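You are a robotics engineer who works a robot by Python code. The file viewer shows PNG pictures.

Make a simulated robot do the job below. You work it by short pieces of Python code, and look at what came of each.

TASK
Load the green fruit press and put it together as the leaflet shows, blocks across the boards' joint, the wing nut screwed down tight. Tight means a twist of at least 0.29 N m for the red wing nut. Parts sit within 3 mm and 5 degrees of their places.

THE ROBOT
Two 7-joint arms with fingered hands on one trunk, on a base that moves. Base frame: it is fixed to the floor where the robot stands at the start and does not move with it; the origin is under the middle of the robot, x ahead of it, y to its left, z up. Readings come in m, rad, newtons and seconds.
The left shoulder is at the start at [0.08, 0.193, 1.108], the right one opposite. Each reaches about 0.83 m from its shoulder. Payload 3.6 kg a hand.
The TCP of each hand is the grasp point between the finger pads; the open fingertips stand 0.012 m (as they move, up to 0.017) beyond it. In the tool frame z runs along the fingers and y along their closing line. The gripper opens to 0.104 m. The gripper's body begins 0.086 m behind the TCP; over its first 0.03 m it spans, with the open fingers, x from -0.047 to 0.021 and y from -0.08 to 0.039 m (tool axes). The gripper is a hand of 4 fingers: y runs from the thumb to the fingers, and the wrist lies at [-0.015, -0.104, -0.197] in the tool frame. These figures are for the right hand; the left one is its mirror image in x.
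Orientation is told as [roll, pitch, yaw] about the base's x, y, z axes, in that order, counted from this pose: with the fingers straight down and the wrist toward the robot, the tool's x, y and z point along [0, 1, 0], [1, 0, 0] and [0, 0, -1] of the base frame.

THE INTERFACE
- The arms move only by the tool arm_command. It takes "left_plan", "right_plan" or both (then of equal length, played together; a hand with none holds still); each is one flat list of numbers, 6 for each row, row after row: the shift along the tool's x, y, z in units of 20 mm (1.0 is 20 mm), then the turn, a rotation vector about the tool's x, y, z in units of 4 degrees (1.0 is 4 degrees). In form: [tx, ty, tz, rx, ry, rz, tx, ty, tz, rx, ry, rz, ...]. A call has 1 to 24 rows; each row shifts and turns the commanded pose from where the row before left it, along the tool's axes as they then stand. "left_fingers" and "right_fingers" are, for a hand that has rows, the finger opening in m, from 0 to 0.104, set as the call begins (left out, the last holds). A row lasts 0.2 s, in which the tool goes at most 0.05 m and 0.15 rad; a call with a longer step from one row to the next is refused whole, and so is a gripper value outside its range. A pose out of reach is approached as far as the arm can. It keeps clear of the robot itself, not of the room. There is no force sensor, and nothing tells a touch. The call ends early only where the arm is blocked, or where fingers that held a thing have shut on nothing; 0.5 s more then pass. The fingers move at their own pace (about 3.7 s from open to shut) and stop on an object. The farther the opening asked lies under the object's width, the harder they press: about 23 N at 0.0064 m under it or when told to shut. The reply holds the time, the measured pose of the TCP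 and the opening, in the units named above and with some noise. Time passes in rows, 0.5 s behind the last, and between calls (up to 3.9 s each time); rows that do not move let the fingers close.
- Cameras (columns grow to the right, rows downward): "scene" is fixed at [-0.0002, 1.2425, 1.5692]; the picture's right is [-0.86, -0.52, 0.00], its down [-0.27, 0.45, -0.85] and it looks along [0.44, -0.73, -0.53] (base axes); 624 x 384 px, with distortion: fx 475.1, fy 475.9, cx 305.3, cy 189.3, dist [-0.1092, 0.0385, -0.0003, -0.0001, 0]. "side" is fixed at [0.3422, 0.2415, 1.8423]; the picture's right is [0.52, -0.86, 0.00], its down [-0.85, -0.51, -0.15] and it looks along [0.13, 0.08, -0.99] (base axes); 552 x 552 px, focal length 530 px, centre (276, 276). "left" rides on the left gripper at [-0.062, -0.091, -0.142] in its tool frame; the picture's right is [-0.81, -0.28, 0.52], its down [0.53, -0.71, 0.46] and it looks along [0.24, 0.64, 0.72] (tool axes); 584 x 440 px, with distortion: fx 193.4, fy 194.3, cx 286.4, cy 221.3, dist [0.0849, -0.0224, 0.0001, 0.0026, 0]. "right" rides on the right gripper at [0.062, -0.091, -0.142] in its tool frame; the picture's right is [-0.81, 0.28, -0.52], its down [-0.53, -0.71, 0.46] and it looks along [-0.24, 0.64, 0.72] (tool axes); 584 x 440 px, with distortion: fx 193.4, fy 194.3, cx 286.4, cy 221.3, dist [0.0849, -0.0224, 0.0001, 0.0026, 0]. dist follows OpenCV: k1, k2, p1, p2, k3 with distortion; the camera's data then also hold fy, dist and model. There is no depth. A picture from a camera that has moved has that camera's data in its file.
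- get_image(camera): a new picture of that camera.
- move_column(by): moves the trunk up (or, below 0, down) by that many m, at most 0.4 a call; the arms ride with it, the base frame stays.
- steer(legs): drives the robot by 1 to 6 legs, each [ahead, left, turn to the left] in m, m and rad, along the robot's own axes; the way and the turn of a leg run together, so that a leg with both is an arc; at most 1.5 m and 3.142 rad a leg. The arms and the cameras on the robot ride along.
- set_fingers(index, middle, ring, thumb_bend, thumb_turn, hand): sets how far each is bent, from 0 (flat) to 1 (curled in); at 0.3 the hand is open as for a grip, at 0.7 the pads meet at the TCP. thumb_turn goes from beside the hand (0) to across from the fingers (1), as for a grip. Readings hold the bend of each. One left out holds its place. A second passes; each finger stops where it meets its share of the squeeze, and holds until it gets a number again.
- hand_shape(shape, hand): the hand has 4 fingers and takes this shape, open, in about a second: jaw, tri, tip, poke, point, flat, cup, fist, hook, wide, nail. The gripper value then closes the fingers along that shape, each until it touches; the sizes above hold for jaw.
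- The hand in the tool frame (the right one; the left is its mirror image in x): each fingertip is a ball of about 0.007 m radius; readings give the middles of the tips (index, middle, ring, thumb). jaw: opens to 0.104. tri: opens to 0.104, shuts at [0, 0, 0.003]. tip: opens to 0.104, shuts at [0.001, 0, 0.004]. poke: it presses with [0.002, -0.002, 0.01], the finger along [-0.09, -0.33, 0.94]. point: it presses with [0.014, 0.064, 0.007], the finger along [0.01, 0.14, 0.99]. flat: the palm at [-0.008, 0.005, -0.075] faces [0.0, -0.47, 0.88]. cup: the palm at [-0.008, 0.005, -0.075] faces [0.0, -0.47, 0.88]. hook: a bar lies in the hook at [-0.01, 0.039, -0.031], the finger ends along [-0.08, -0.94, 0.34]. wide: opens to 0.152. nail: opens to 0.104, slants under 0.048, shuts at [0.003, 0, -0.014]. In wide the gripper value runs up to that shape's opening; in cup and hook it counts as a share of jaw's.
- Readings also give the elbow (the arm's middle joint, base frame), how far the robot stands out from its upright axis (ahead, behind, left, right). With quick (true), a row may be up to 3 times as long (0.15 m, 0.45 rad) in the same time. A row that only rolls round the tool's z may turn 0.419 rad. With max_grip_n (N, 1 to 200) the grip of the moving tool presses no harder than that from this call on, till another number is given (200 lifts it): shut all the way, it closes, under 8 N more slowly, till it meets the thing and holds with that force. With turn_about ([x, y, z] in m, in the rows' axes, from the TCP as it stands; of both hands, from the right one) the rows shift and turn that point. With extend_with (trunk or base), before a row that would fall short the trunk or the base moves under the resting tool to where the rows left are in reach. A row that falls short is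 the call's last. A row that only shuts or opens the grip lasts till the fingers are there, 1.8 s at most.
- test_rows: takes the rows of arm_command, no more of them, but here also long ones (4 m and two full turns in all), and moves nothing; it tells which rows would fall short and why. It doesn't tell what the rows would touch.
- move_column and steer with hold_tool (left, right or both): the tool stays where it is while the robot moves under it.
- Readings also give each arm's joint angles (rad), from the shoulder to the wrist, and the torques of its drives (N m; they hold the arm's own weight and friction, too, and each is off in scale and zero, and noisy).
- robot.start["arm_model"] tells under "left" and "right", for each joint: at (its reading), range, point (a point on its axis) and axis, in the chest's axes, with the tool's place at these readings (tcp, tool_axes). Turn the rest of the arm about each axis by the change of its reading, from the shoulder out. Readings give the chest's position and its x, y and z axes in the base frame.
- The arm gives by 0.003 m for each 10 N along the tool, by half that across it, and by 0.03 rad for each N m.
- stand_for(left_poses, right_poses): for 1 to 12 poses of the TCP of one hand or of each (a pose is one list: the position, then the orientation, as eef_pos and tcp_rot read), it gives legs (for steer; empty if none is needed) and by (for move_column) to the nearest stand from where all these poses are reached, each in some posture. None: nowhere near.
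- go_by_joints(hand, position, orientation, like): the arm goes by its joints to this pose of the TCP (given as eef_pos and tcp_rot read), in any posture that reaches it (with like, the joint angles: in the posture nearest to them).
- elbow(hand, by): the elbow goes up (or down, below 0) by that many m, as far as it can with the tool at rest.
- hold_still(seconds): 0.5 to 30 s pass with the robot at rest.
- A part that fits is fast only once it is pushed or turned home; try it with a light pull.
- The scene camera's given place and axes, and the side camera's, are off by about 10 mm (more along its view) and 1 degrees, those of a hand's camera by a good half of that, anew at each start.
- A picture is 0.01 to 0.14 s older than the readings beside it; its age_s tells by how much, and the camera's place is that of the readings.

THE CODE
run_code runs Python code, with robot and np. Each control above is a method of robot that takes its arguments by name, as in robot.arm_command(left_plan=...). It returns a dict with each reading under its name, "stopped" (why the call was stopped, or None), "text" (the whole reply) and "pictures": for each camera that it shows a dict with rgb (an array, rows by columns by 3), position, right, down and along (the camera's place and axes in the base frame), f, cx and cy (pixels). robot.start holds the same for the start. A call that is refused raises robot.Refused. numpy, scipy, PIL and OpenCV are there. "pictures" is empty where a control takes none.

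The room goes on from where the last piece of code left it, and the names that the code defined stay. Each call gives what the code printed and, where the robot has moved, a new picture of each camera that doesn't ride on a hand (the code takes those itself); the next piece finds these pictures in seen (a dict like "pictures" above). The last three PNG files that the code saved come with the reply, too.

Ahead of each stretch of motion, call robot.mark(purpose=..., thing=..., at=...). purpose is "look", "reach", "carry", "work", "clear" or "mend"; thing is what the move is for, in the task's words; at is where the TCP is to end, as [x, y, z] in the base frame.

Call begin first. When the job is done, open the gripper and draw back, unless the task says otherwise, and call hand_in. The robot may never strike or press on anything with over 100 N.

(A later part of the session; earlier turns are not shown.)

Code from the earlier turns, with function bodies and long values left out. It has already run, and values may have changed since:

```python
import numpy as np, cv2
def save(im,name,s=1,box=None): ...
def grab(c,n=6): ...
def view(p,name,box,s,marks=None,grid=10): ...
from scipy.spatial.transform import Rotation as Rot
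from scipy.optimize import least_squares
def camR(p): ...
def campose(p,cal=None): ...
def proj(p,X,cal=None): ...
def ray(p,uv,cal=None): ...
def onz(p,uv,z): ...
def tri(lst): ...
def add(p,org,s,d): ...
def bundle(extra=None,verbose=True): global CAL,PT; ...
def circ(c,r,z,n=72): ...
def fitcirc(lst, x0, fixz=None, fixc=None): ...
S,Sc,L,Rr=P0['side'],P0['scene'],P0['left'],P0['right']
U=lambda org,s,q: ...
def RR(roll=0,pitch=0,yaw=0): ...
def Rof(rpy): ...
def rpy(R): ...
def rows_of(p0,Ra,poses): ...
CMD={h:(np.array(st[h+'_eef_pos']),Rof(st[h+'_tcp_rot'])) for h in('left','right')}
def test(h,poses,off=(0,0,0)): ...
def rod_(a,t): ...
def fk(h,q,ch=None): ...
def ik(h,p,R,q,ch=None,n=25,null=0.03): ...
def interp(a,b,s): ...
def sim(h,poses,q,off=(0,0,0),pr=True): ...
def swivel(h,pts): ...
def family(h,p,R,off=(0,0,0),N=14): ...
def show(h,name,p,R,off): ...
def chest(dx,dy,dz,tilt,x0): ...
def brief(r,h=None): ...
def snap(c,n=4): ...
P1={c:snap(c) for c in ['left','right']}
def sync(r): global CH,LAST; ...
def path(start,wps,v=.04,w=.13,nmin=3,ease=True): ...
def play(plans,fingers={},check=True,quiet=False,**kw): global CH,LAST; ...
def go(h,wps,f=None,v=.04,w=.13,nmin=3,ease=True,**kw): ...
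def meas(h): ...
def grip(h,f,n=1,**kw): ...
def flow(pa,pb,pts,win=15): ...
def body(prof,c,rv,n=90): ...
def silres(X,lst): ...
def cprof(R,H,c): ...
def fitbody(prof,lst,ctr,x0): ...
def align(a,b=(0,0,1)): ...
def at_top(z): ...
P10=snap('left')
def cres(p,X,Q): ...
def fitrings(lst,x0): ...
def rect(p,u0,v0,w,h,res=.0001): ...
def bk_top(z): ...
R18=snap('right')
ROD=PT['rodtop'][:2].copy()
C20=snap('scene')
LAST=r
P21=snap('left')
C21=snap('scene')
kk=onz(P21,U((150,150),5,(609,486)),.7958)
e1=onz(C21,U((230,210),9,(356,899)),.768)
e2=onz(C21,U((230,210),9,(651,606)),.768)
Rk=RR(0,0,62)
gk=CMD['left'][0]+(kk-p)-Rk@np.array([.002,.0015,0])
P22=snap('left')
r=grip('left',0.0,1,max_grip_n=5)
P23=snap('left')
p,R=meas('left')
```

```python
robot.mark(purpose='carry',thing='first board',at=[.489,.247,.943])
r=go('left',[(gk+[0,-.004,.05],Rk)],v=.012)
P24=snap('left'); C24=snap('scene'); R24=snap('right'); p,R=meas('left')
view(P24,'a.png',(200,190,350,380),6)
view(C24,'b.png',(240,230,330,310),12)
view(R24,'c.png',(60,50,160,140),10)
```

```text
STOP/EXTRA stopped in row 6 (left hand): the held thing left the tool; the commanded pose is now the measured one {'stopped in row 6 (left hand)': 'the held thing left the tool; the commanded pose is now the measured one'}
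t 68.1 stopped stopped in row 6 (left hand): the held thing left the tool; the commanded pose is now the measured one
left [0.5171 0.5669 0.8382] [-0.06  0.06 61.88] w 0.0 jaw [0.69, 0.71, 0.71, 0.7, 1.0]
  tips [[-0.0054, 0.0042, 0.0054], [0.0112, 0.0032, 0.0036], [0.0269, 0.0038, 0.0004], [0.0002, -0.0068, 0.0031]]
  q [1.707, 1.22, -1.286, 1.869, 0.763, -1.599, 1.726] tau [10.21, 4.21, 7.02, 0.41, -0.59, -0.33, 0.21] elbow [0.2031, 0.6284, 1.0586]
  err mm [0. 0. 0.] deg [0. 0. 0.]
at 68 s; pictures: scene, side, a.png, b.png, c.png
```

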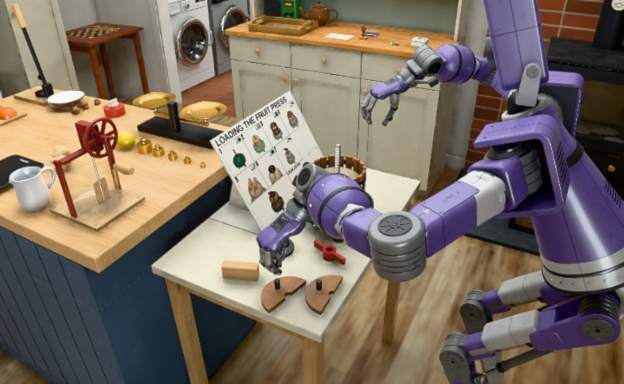

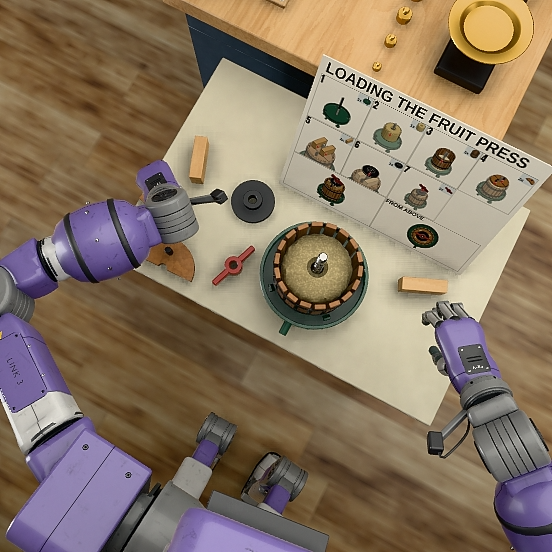

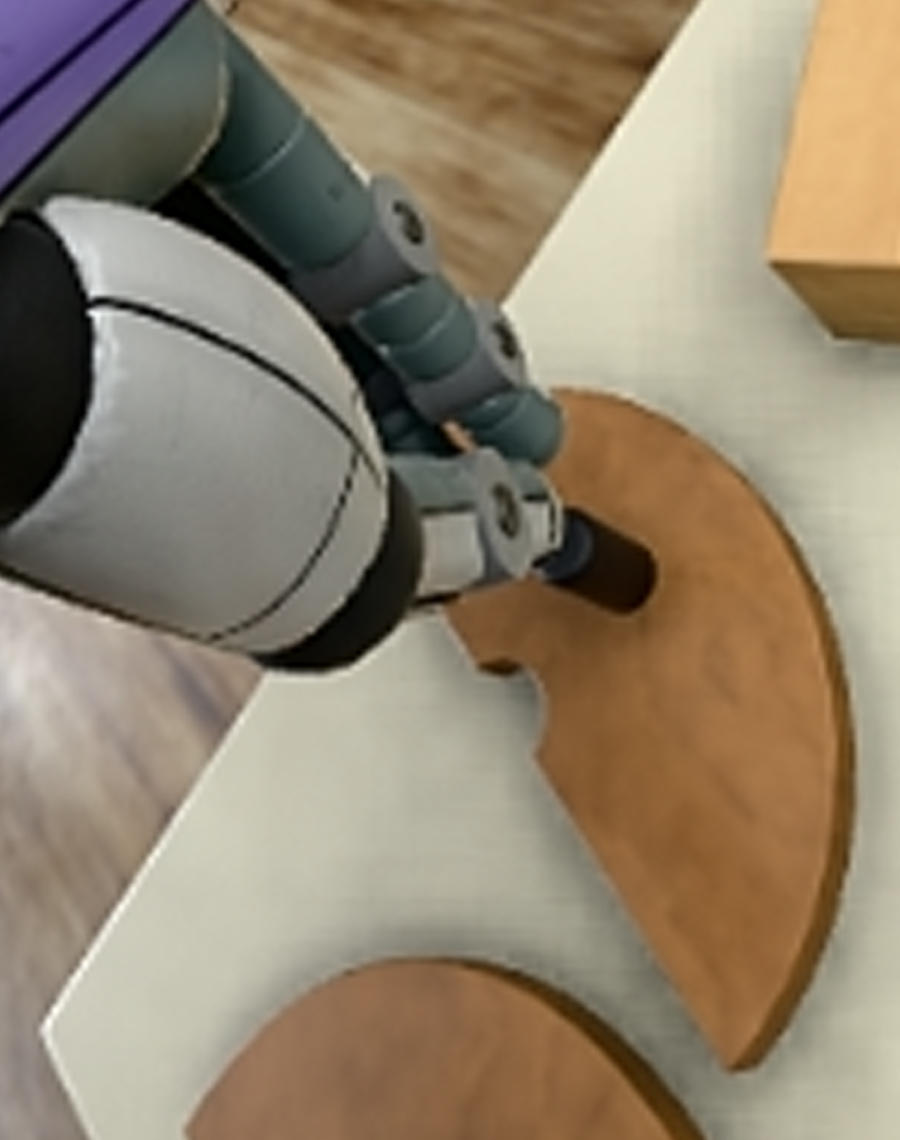

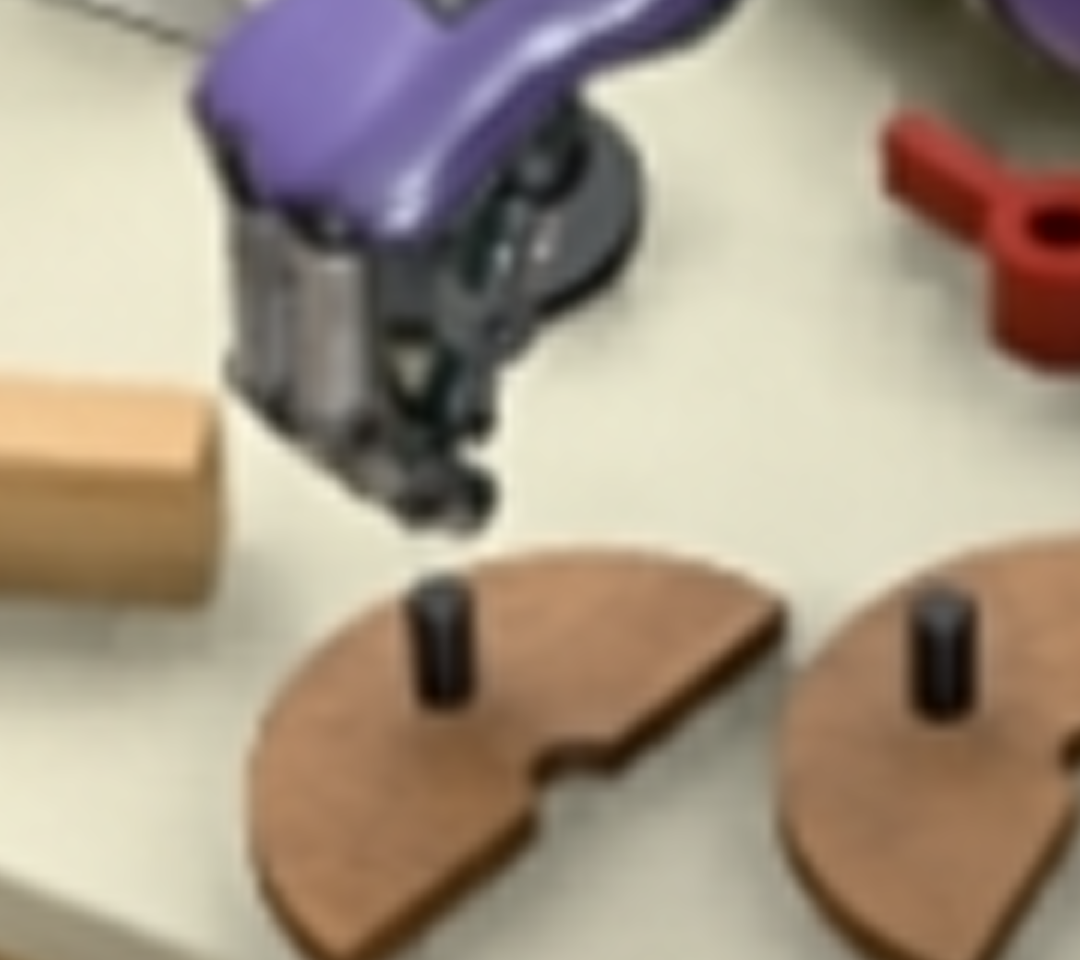

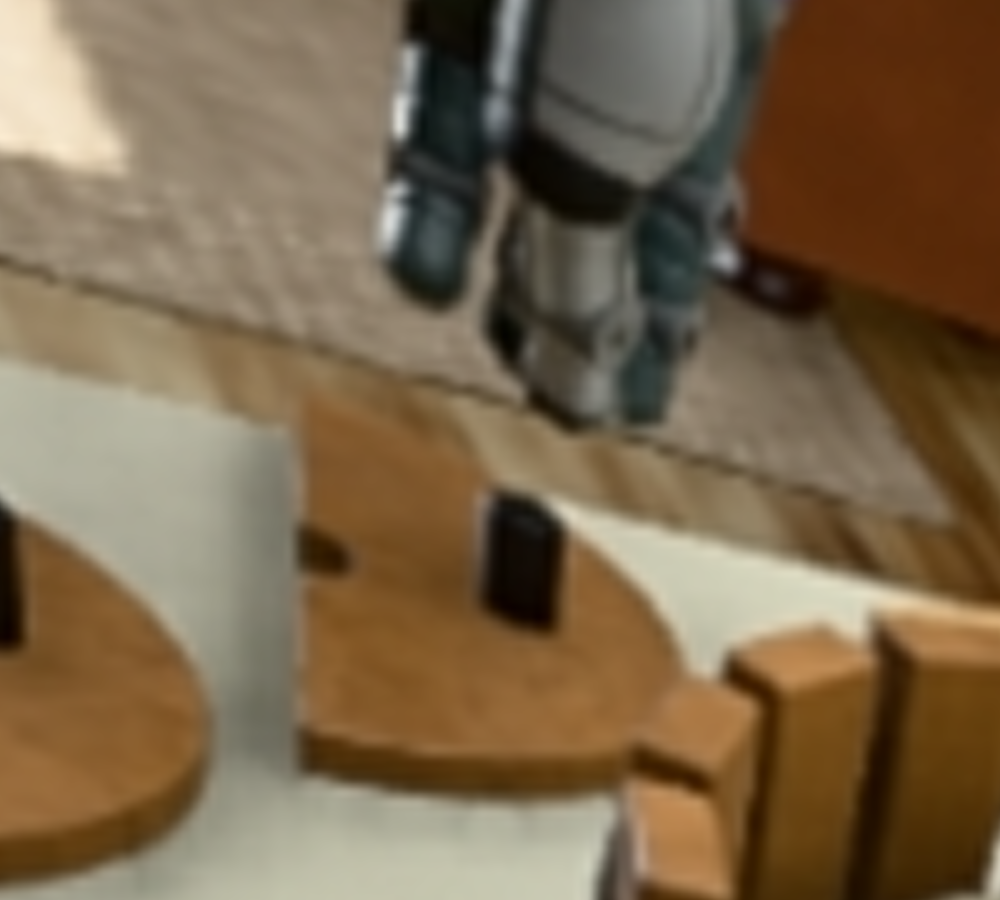

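```python
k_s=onz(C24,U((240,230),12,(440,597)),.7958); k_r=onz(R24,U((60,50),10,(526,508)),.7958); print(k_s,k_r,tri([(C24,U((240,230),12,(440,597))),(R24,U((60,50),10,(526,508)))]))
e1=onz(P24,U((200,190),6,(447,612)),.768); e2=onz(P24,U((200,190),6,(731,1068)),.768); print(e1,e2,np.degrees(np.arctan2(*(e1-e2)[1::-1]))-90, onz(P24,U((200,190),6,(563,545)),.7958))
BY=np.degrees(np.arctan2(*(e1-e2)[1::-1]))-90
for ro in (20,28):
  for y in (35,45,55,62):
    yp=y-BY+2.8-180
    w=[([.512,.571,.82],RR(ro,0,y)),([.512,.571,.787],RR(ro,0,y)),([.512,.55,.86],RR(ro,0,y)),([.48,.42,1.0],RR(ro,0,-30)),([.47,.247,1.0],RR(ro,0,yp)),([.489,.247,.943],RR(ro,0,yp))]
    print(ro,y,round(yp),test('left',w)['text'].split('\n')[0][:140])
```

```text
[0.5088 0.5732 0.7958] [0.5084 0.5699 0.7958] [0.5092 0.5722 0.7946]
[0.4779 0.6023 0.768 ] [0.463  0.5129 0.768 ] -9.499864120242833 [0.5085 0.5714 0.7958]
20 35 -133 every row is in reach
20 45 -123 every row is in reach
20 55 -113 every row is in reach
20 62 -106 every row is in reach
28 35 -133 every row is in reach
28 45 -123 every row is in reach
28 55 -113 every row is in reach
28 62 -106 every row is in reach
at 68 s; pictures: scene, side
```

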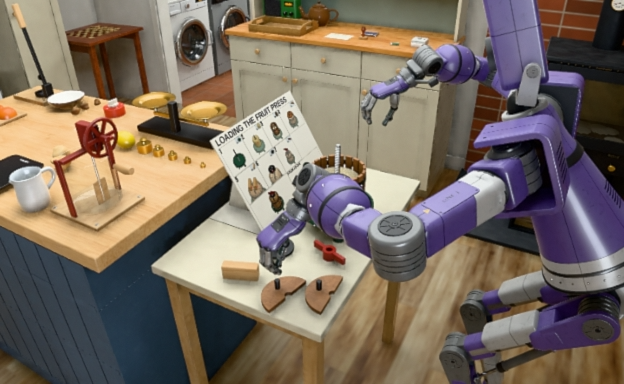

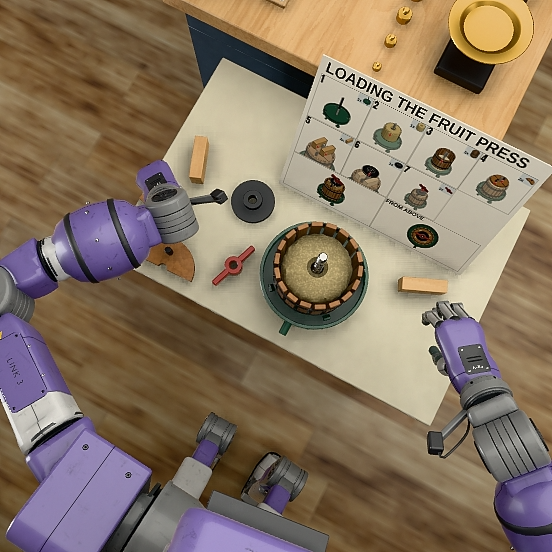

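```python
K1=np.array([.5087,.5715,.7958])
robot.mark(purpose='mend',thing='first board',at=[.509,.571,.787])
r=robot.hand_shape(shape='tip',hand='left'); LAST=r; brief(r,'left')
Rk=RR(25,0,58); gk=np.array([K1[0],K1[1],.7835])-Rk@np.array([-.001,0,.004])
r=go('left',[(gk+[0,0,.022],RR(22,0,58)),(gk,Rk)],f=.03,v=.008,w=.07,nmin=12,max_grip_n=200)
P25=snap('left'); p,R=meas('left'); C25=snap('scene'); R25=snap('right')
tips=p+np.array(LAST['left_fingertips'])@R.T
view(P25,'a.png',(230,200,340,310),10,marks=proj(P25,np.r_[tips,[K1,(tips[0]+tips[3])/2]]))
view(C25,'b.png',(240,230,330,320),12,marks=proj(C25,tips))
view(R25,'c.png',(60,50,160,140),10,marks=proj(R25,tips))
```

```text
t 69.0 stopped None
left [0.5171 0.5668 0.838 ] [-0.06  0.06 61.88] w 0.0958 tip [0.33, 0.92, 0.93, 0.33, 0.99]
  tips [[-0.0008, 0.0539, 0.0041], [0.0084, -0.0039, -0.0456], [0.0248, -0.0101, -0.052], [0.0, -0.0562, 0.0032]]
  q [1.707, 1.22, -1.286, 1.869, 0.763, -1.599, 1.728] tau [10.12, 4.49, 7.23, 0.45, -0.63, -0.33, 0.22] elbow [0.2031, 0.6284, 1.0586]
t 71.8 stopped None
left [0.509  0.5695 0.7875] [24.81  0.17 57.93] w 0.0297 tip [0.58, 0.93, 0.95, 0.58, 1.0]
  tips [[0.0002, 0.0221, 0.0045], [0.0089, -0.0041, -0.0474], [0.0242, -0.0066, -0.0554], [-0.0001, -0.0239, 0.0033]]
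  q [1.71, 0.969, -1.4, 1.585, 0.691, -1.812, 1.463] tau [12.27, 3.62, 6.42, 0.85, -0.64, -0.56, 0.28] elbow [0.2647, 0.5872, 1.0322]
  err mm [-0.4 -1.6 -0. ] deg [-0.25 -0.07 -0.07]
at 72 s; pictures: scene, side, a.png, b.png, c.png
```

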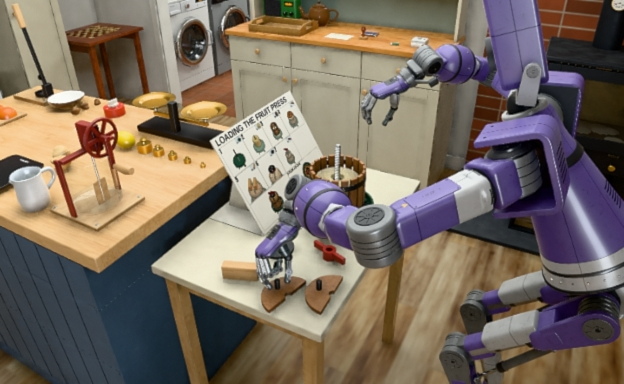

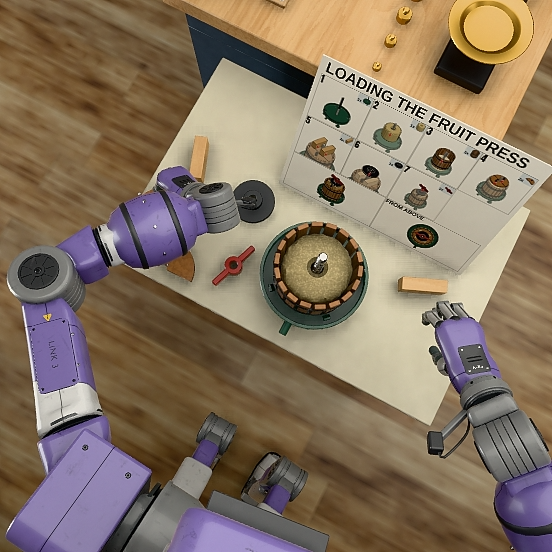

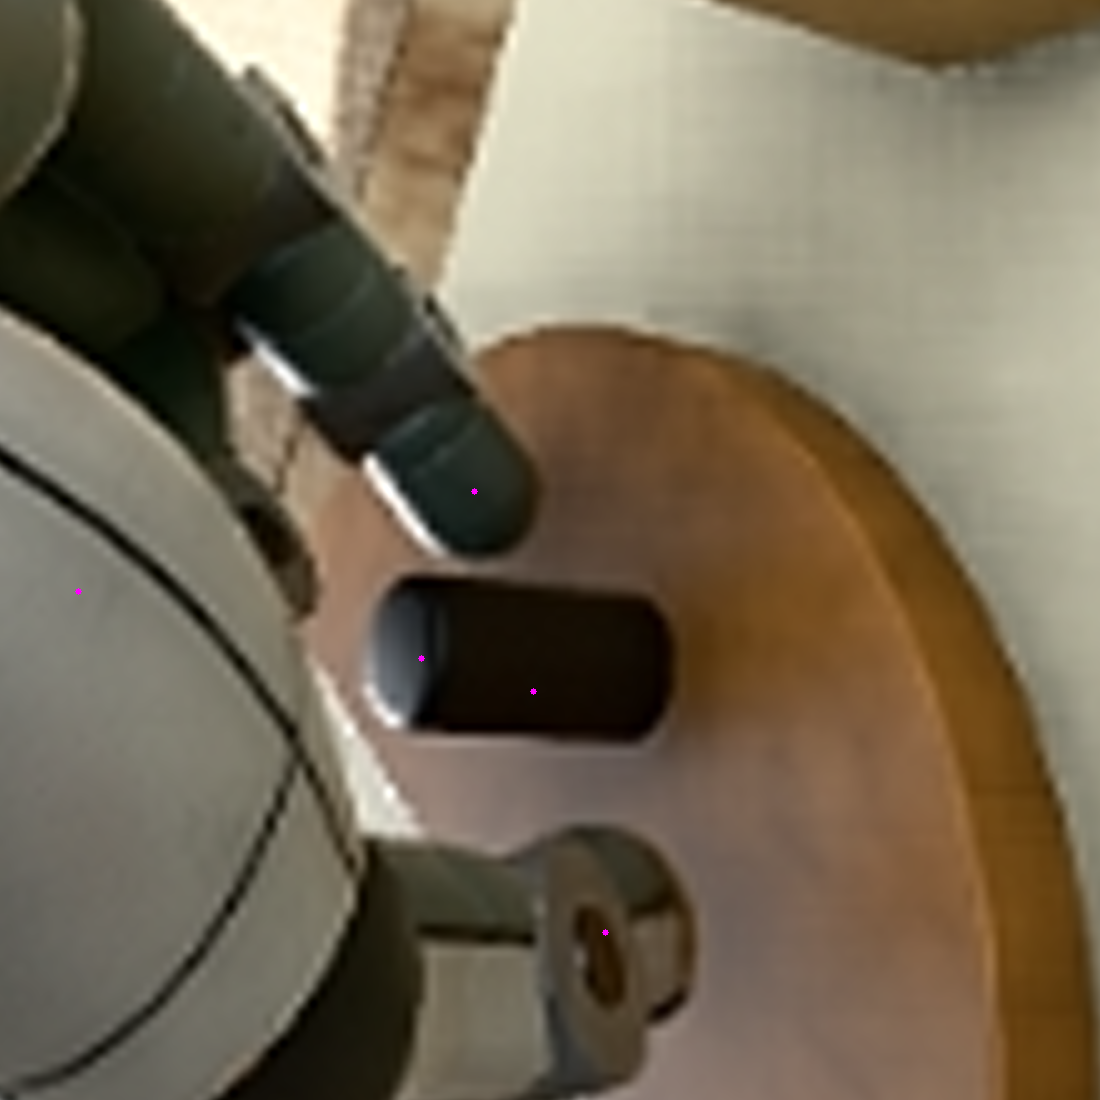

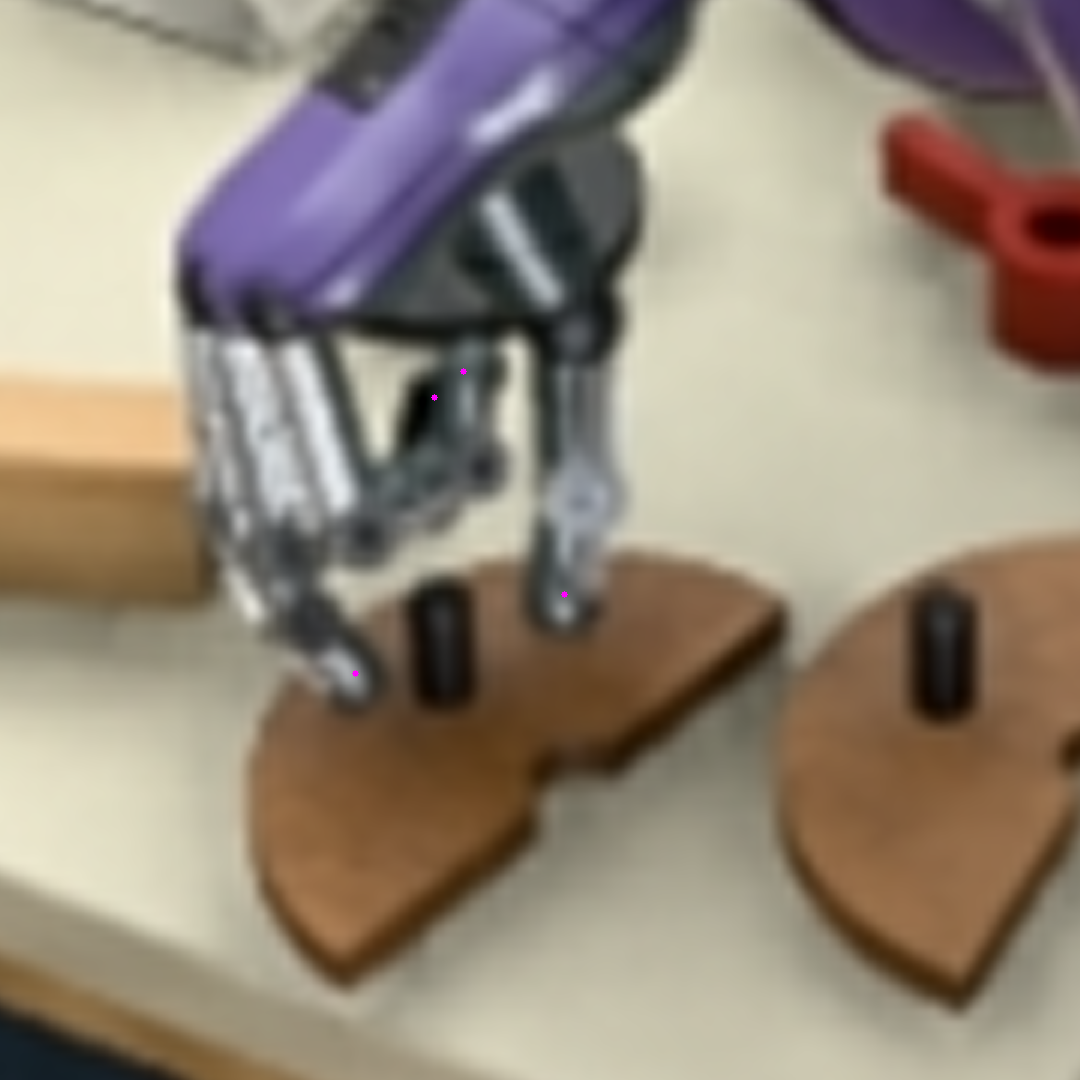

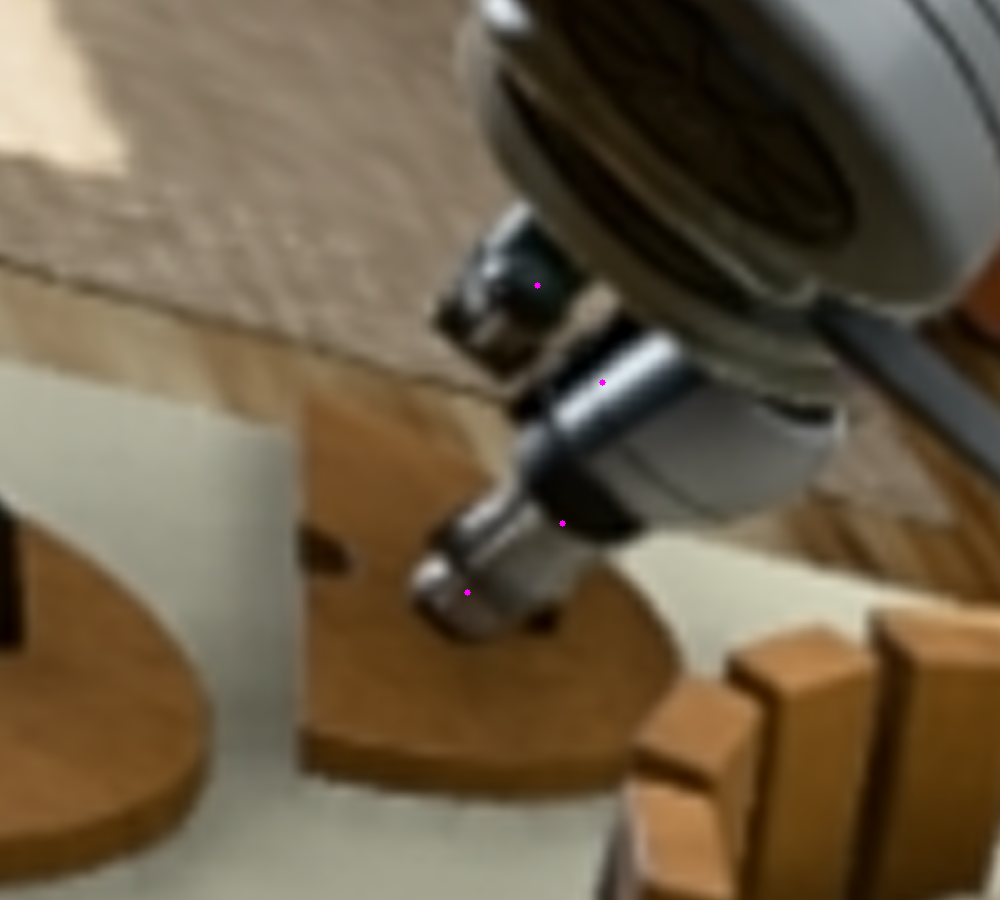

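```python
Hh=RR(0,0,58)
mid=(tips[0]+tips[3])/2
for nm,X in [('L+scene top',tri([(P25,U((230,200),10,(402,650))),(C25,U((240,230),12,(440,597)))])),('L+scene base',tri([(P25,U((230,200),10,(632,668))),(C25,U((240,230),12,(445,692)))])),('L+L',tri([(P25,U((230,200),10,(402,650))),(P24,U((200,190),6,(563,545)))])),('K1',K1),('fixed',np.array([0.5092,0.5722,0.7946]))]:
    print(nm,X,Hh.T@(X-mid))
```

```text
L+scene top [0.5084 0.5737 0.7965] [ 0.0011  0.0042 -0.0125]
L+scene base [0.5087 0.5735 0.7704] [0.0007 0.0041 0.0136]
L+L [0.5094 0.5699 0.7987] [-0.0018  0.0014 -0.0148]
K1 [0.5087 0.5715 0.7958] [-0.0004  0.0024 -0.0118]
fixed [0.5092 0.5722 0.7946] [-0.0004  0.0033 -0.0106]
at 72 s; pictures: none, as the robot has not moved
```

```python
gk=gk+Hh[:,1]*.002
r=play({'left':[(gk,Rk)]*7},{'left':0.0},check=False,max_grip_n=12)
P26=snap('left'); p,R=meas('left'); C26=snap('scene')
tips=p+np.array(LAST['left_fingertips'])@R.T
view(P26,'a.png',(230,200,340,310),10,marks=proj(P26,np.r_[tips,[K1,(tips[0]+tips[3])/2]]))
view(C26,'b.png',(240,230,330,320),12,marks=proj(C25,tips))
```

```text
t 73.7 stopped None
left [0.5117 0.5706 0.7877] [24.69 -0.06 58.04] w 0.0063 tip [0.67, 0.97, 0.99, 0.65, 1.0]
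  tips [[-0.0009, 0.009, 0.0037], [0.0086, -0.0031, -0.0528], [0.0251, -0.0071, -0.0609], [0.0004, -0.0154, 0.0037]]
  q [1.71, 0.969, -1.4, 1.578, 0.689, -1.806, 1.457] tau [12.28, 4.23, 6.45, 0.7, -0.57, -0.66, 0.18] elbow [0.2647, 0.5872, 1.0322]
  err mm [ 1.3 -2.2  0.2] deg [-0.11 -0.29  0.04]
at 74 s; pictures: scene, side, a.png, b.png
```

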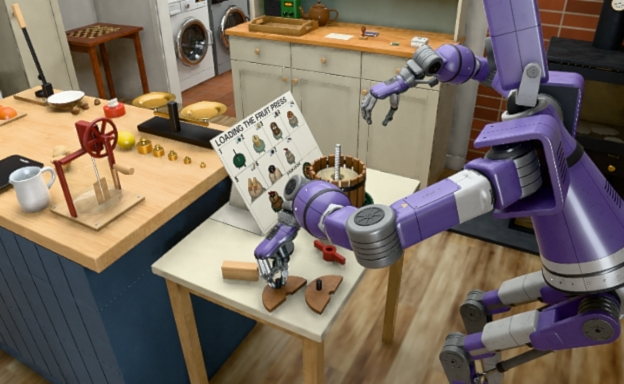

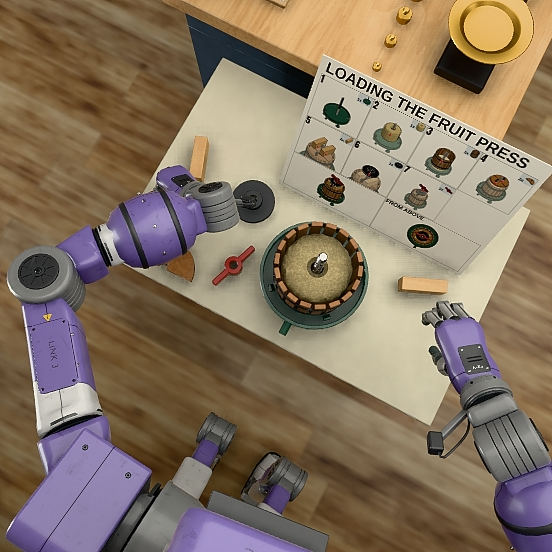

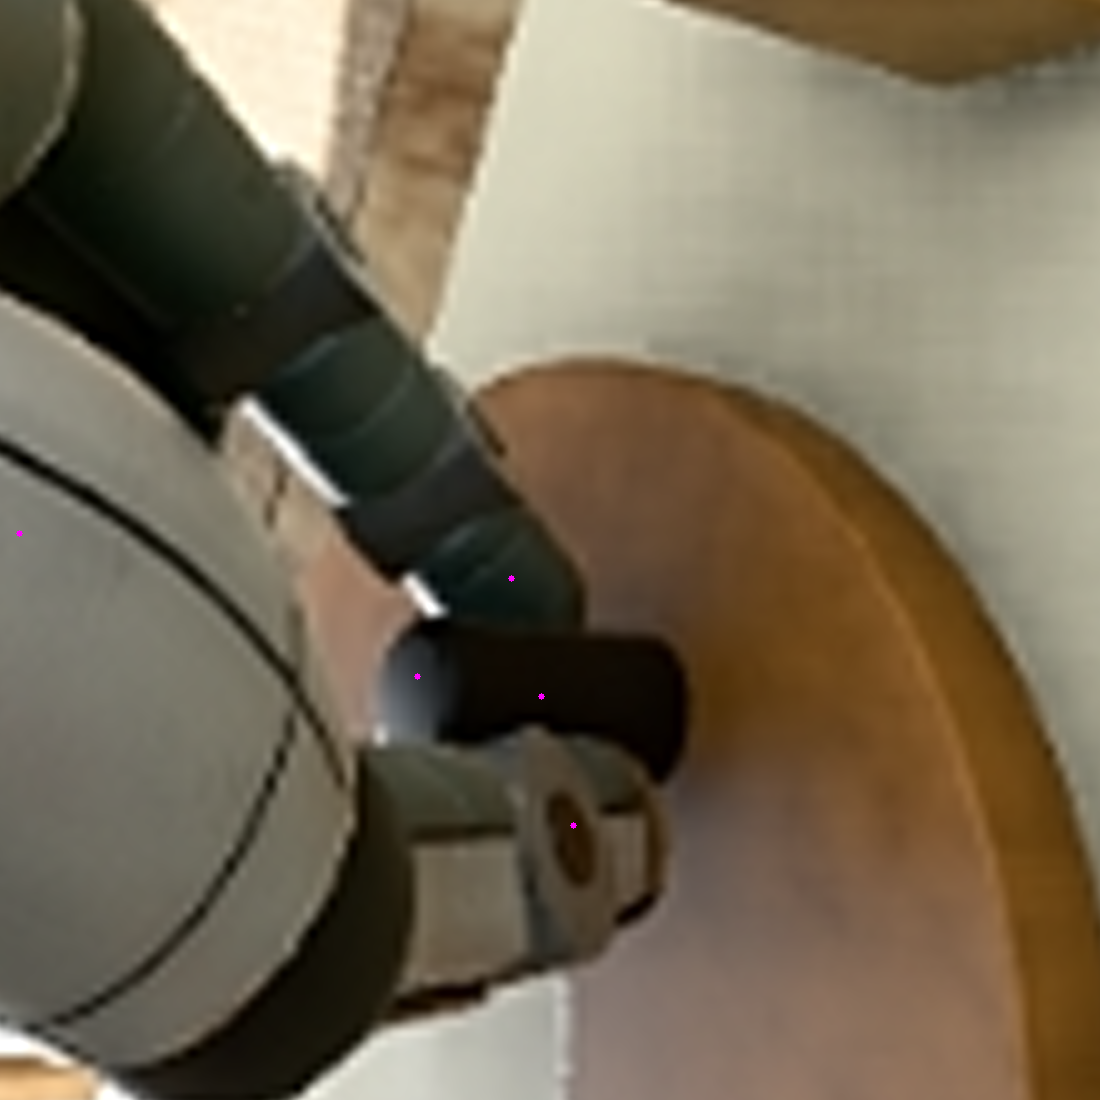

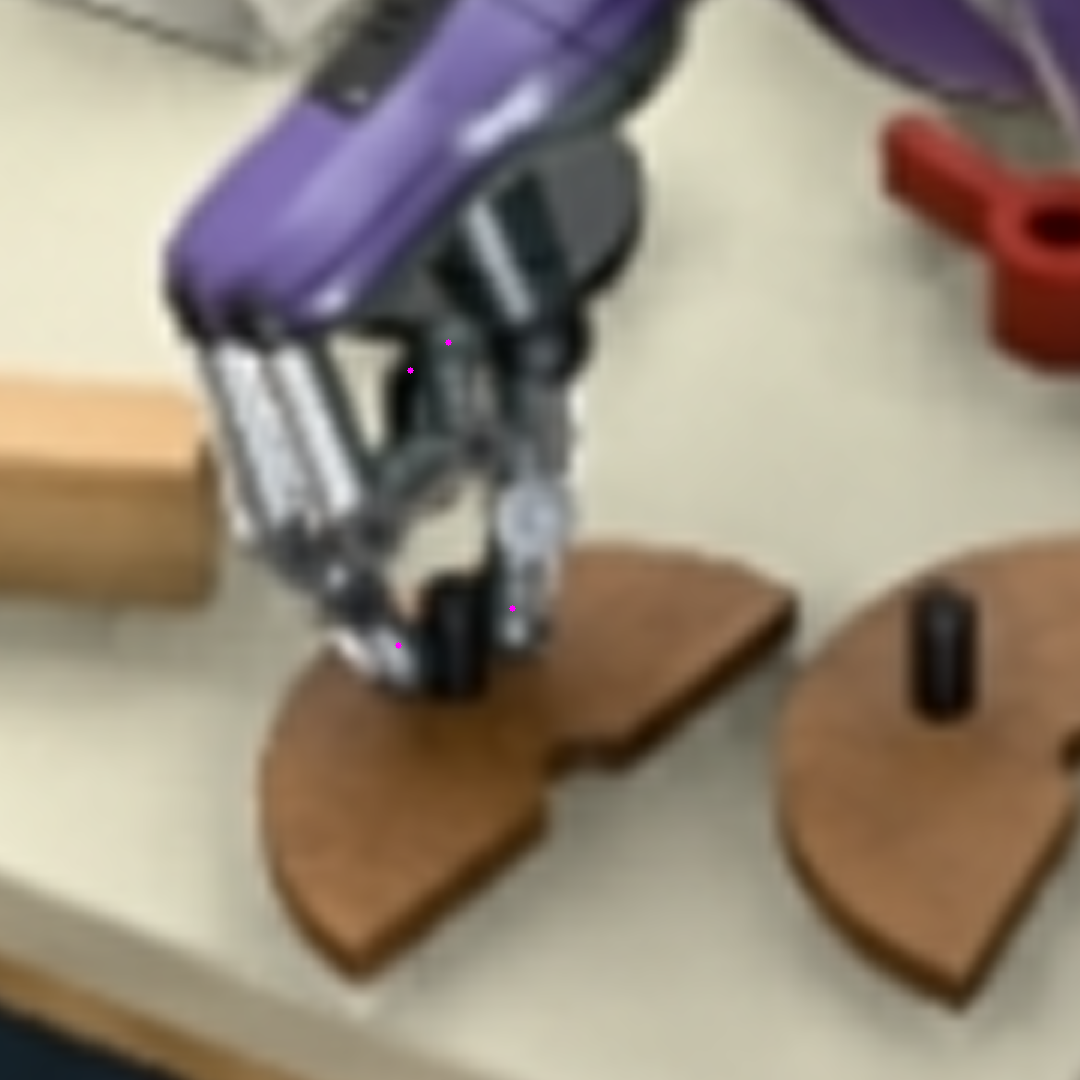

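```python
robot.mark(purpose='carry',thing='first board',at=[.489,.247,.943])
r=go('left',[(gk+[0,0,.05],Rk)],v=.01)
P27=snap('left'); C27=snap('scene'); R27=snap('right'); p,R=meas('left')
view(P27,'a.png',(230,200,370,360),7)
view(C27,'b.png',(240,230,330,310),12)
view(R27,'c.png',(60,40,160,130),10)
```

```text
t 75.4 stopped None
left [0.5097 0.5716 0.8386] [25.1  -0.11 57.98] w 0.0063 tip [0.67, 1.0, 1.0, 0.65, 1.0]
  tips [[-0.0009, 0.009, 0.0037], [0.0093, -0.0021, -0.058], [0.0268, -0.0042, -0.0649], [0.0004, -0.0154, 0.0037]]
  q [1.808, 0.998, -1.389, 1.637, 0.735, -1.899, 1.408] tau [13.24, 3.61, 6.85, 0.65, -0.58, -0.75, 0.18] elbow [0.2644, 0.5896, 1.0537]
  err mm [-0.7 -1.2  1.1] deg [ 0.15  0.02 -0.02]
at 75 s; pictures: scene, side, a.png, b.png, c.png
```

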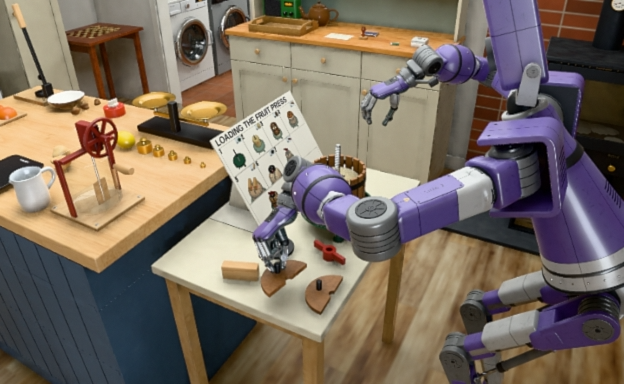

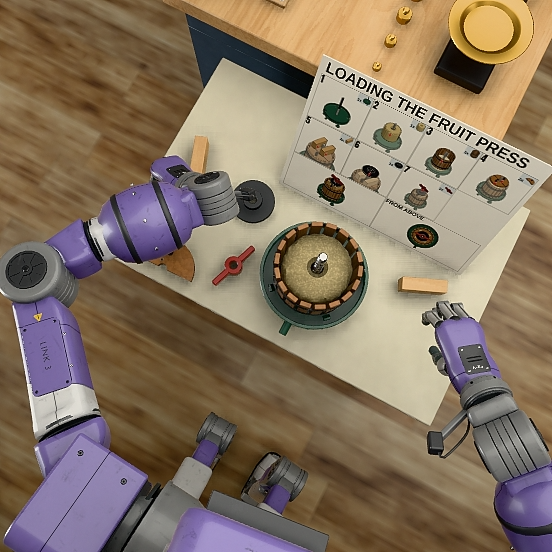

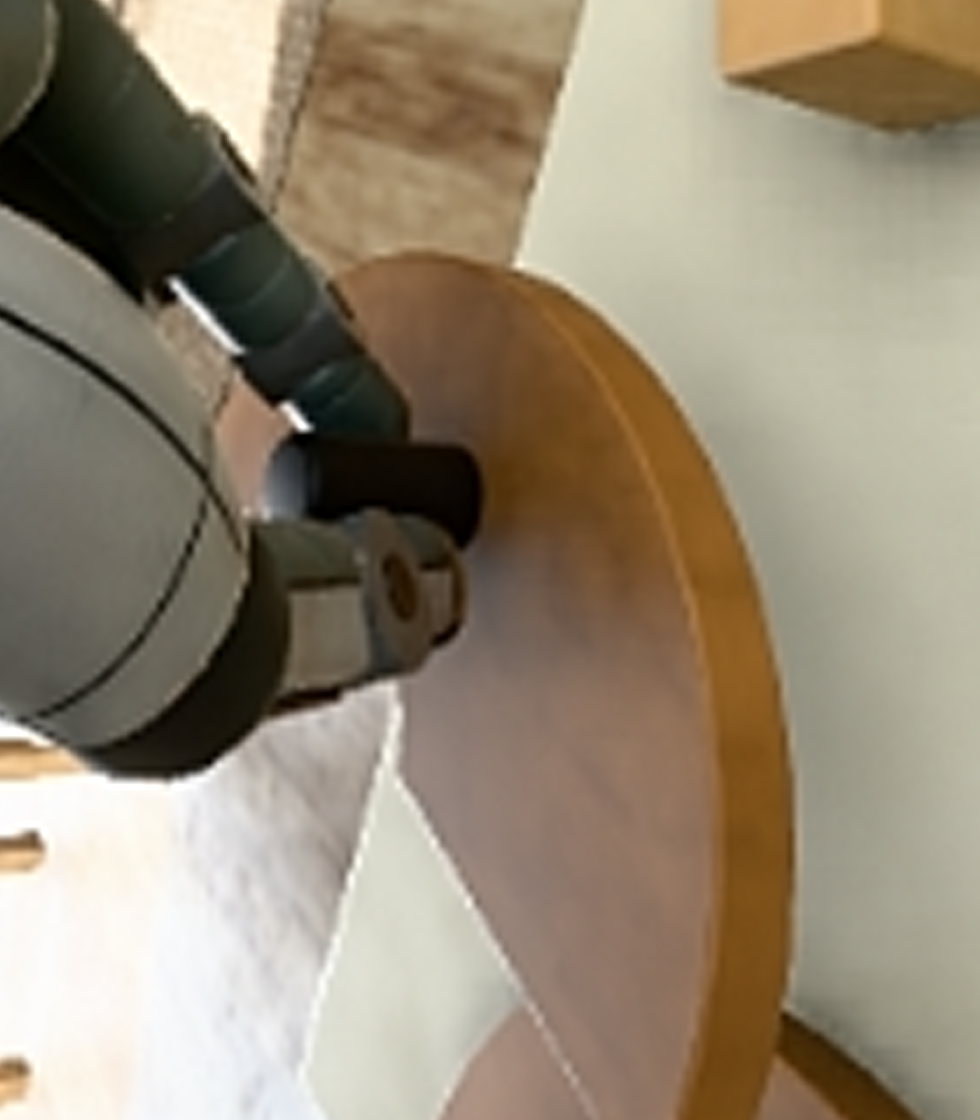

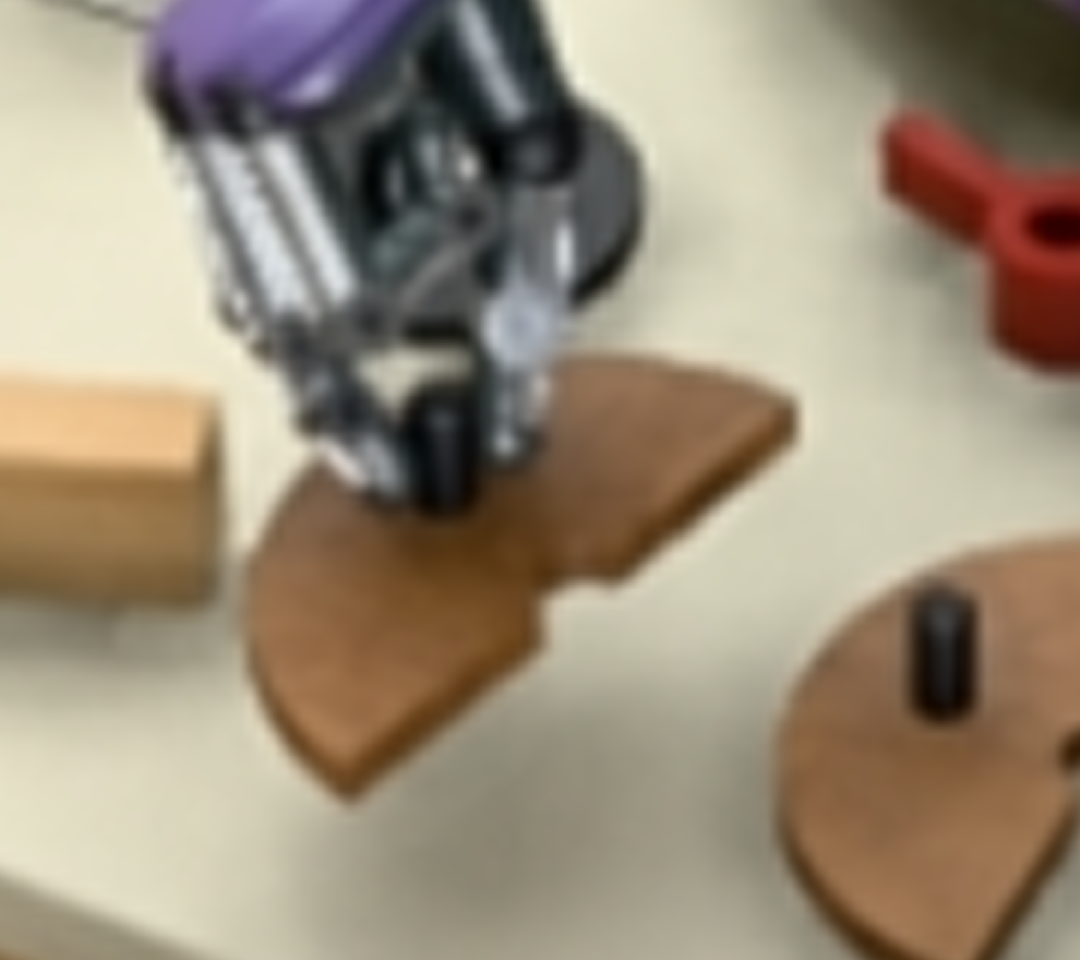

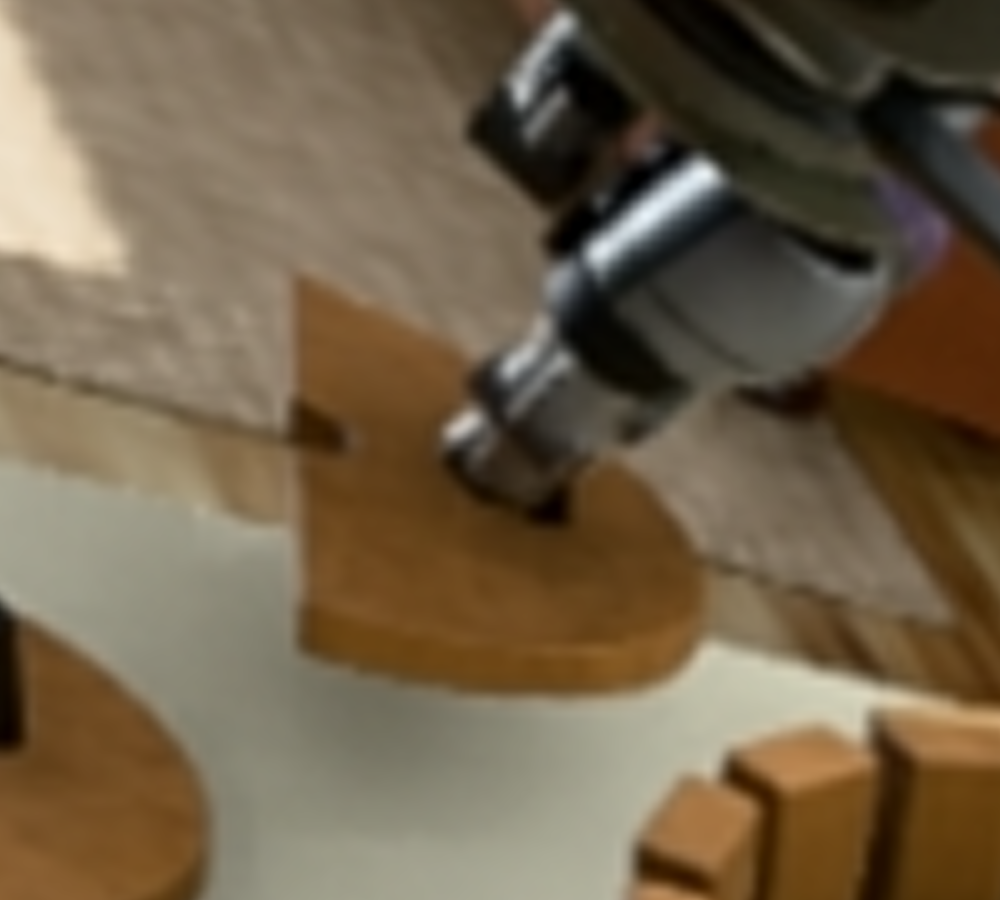

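```python
def boardpts(Rb=.066,g=.0015,T=.012,ch=.0006):
    out=[]
    for dr,z in [(ch,0),(0,-ch),(0,-T+ch),(ch,-T)]:
        a0=np.arccos((g+dr)/(Rb-dr)); a=np.linspace(-a0,a0,90); out.append(np.c_[(Rb-dr)*np.cos(a),(Rb-dr)*np.sin(a),np.full(90,z)])
    return np.concatenate(out)
def pose6(x): return x[:3],Rot.from_rotvec([x[3],x[4],0]).as_matrix()@Rot.from_euler('z',x[5]).as_matrix()
def res6(M,x,sil,kps):
    c,R=pose6(x); r=[silres(M@R.T+c,sil)] if sil else []
    for p,org,s,m,q in kps: r.append(proj(p,c+R@np.array(m,float))-U(org,s,q))
    return np.concatenate(r)
sil0=[(P10,(130,50),3.5,[(600,792),(680,765),(765,792),(826,870),(853,970),(838,1050),(615,860),(755,1012)]),(S,(100,40),5,[(260,788),(350,764),(440,800),(498,880),(500,960),(265,868),(425,970)]),(Sc,(140,130),5,[(632,805),(670,738),(770,710),(655,868),(720,862),(805,766)]),(P1['left'],(190,20),4,[(396,980),(430,905),(520,868),(580,898),(440,1006),(560,940)]),(R18,(30,20),4,[(320,459),(228,320),(256,412),(290,312),(375,368)])]
def f(x):
    kp=[(P10,(130,50),3.5,[x[7],0,.028],(700,841)),(S,(100,40),5,[x[7],0,.028],(378,829)),(Sc,(140,130),5,[x[7],0,.028],(704,733))]
    return res6(boardpts(x[4],x[5],x[6]),np.r_[x[:3],0,0,x[3]],sil0,kp)
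s=least_squares(f,[.47,.56,.768,0,.066,.0015,.012,.036],x_scale=.01); print(s.x,s.fun.round(1))
BM=boardpts(*s.x[4:7]); KN=np.array([s.x[7],0,.028]); BSH=s.x[4:8]
def fit6(M,sil,kps,x0,level=None):
    def f(x):
        r=res6(M,x,sil,kps)
        return np.r_[r,x[3:5]/level] if level else r
    s=least_squares(f,np.array(x0,float),x_scale=.01)
    print('pos',s.x[:3],'tilt',np.degrees(s.x[3:5]).round(1),'yaw',np.degrees(s.x[5]).round(1),'res',s.fun.round(1)); return pose6(s.x)
hand_sil=[(345,272),(430,252),(560,283),(670,395),(760,610),(795,850),(778,1070),(450,858),(560,1048)]
cb,Rbd=fit6(BM,[(P27,(230,200),7,hand_sil),(C27,(240,230),12,[(245,620),(285,502),(290,750),(450,722),(710,512),(680,362)]),(R27,(60,40),10,[(400,320),(705,590),(560,695),(400,677),(297,550),(295,340)])],[(P27,(230,200),7,KN,(292,486)),(C27,(240,230),12,KN,(437,406))],[.475,.576,.818,0,0,-.17])
p,R=meas('left'); TB=(R.T@(cb-p),R.T@Rbd)
def hold(T,c,yaw):
    Rw=Rot.from_euler('z',yaw,degrees=True).as_matrix(); Rt=Rw@T[1].T; return np.array(c,float)-Rt@T[0],Rt
pp,Rp=hold(TB,[*ROD,.965],182.8); print(pp,np.degrees(rpy(Rp)))
```

```text
[ 0.4699  0.5597  0.7695 -0.0178  0.0659  0.0019  0.0085  0.036 ] [ 0.2  0.2  0.8 -0.6  0.   0.1  0.4  0.4  0.1  0.3 -0.6  0.2  0.5 -0.1  0.1 -0.1  0.7 -0.  -0.9  0.  -0.6 -0.2 -0.5 -0.5 -0.5  0.3  0.3  0.7 -0.8 -0.2 -0.3
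 -0.1  0.3  0.3 -0.1 -0.2  0.2 -0.4]
pos [0.4712 0.5761 0.821 ] tilt [-0.5  1.5] yaw -9.8 res [ 1.3  0.6  0.7 -0.2 -0.7 -0.   1.1  1.3  1.2 -0.1 -0.3  0.1  1.1  0.6  0.  -1.2  0.3  1.7  2.1 -0.9 -0.1  0.8  0.6  0.3 -1.4]
[0.4867 0.2452 0.9836] [  24.0456   -1.3057 -109.3634]
at 75 s; pictures: none, as the robot has not moved
```

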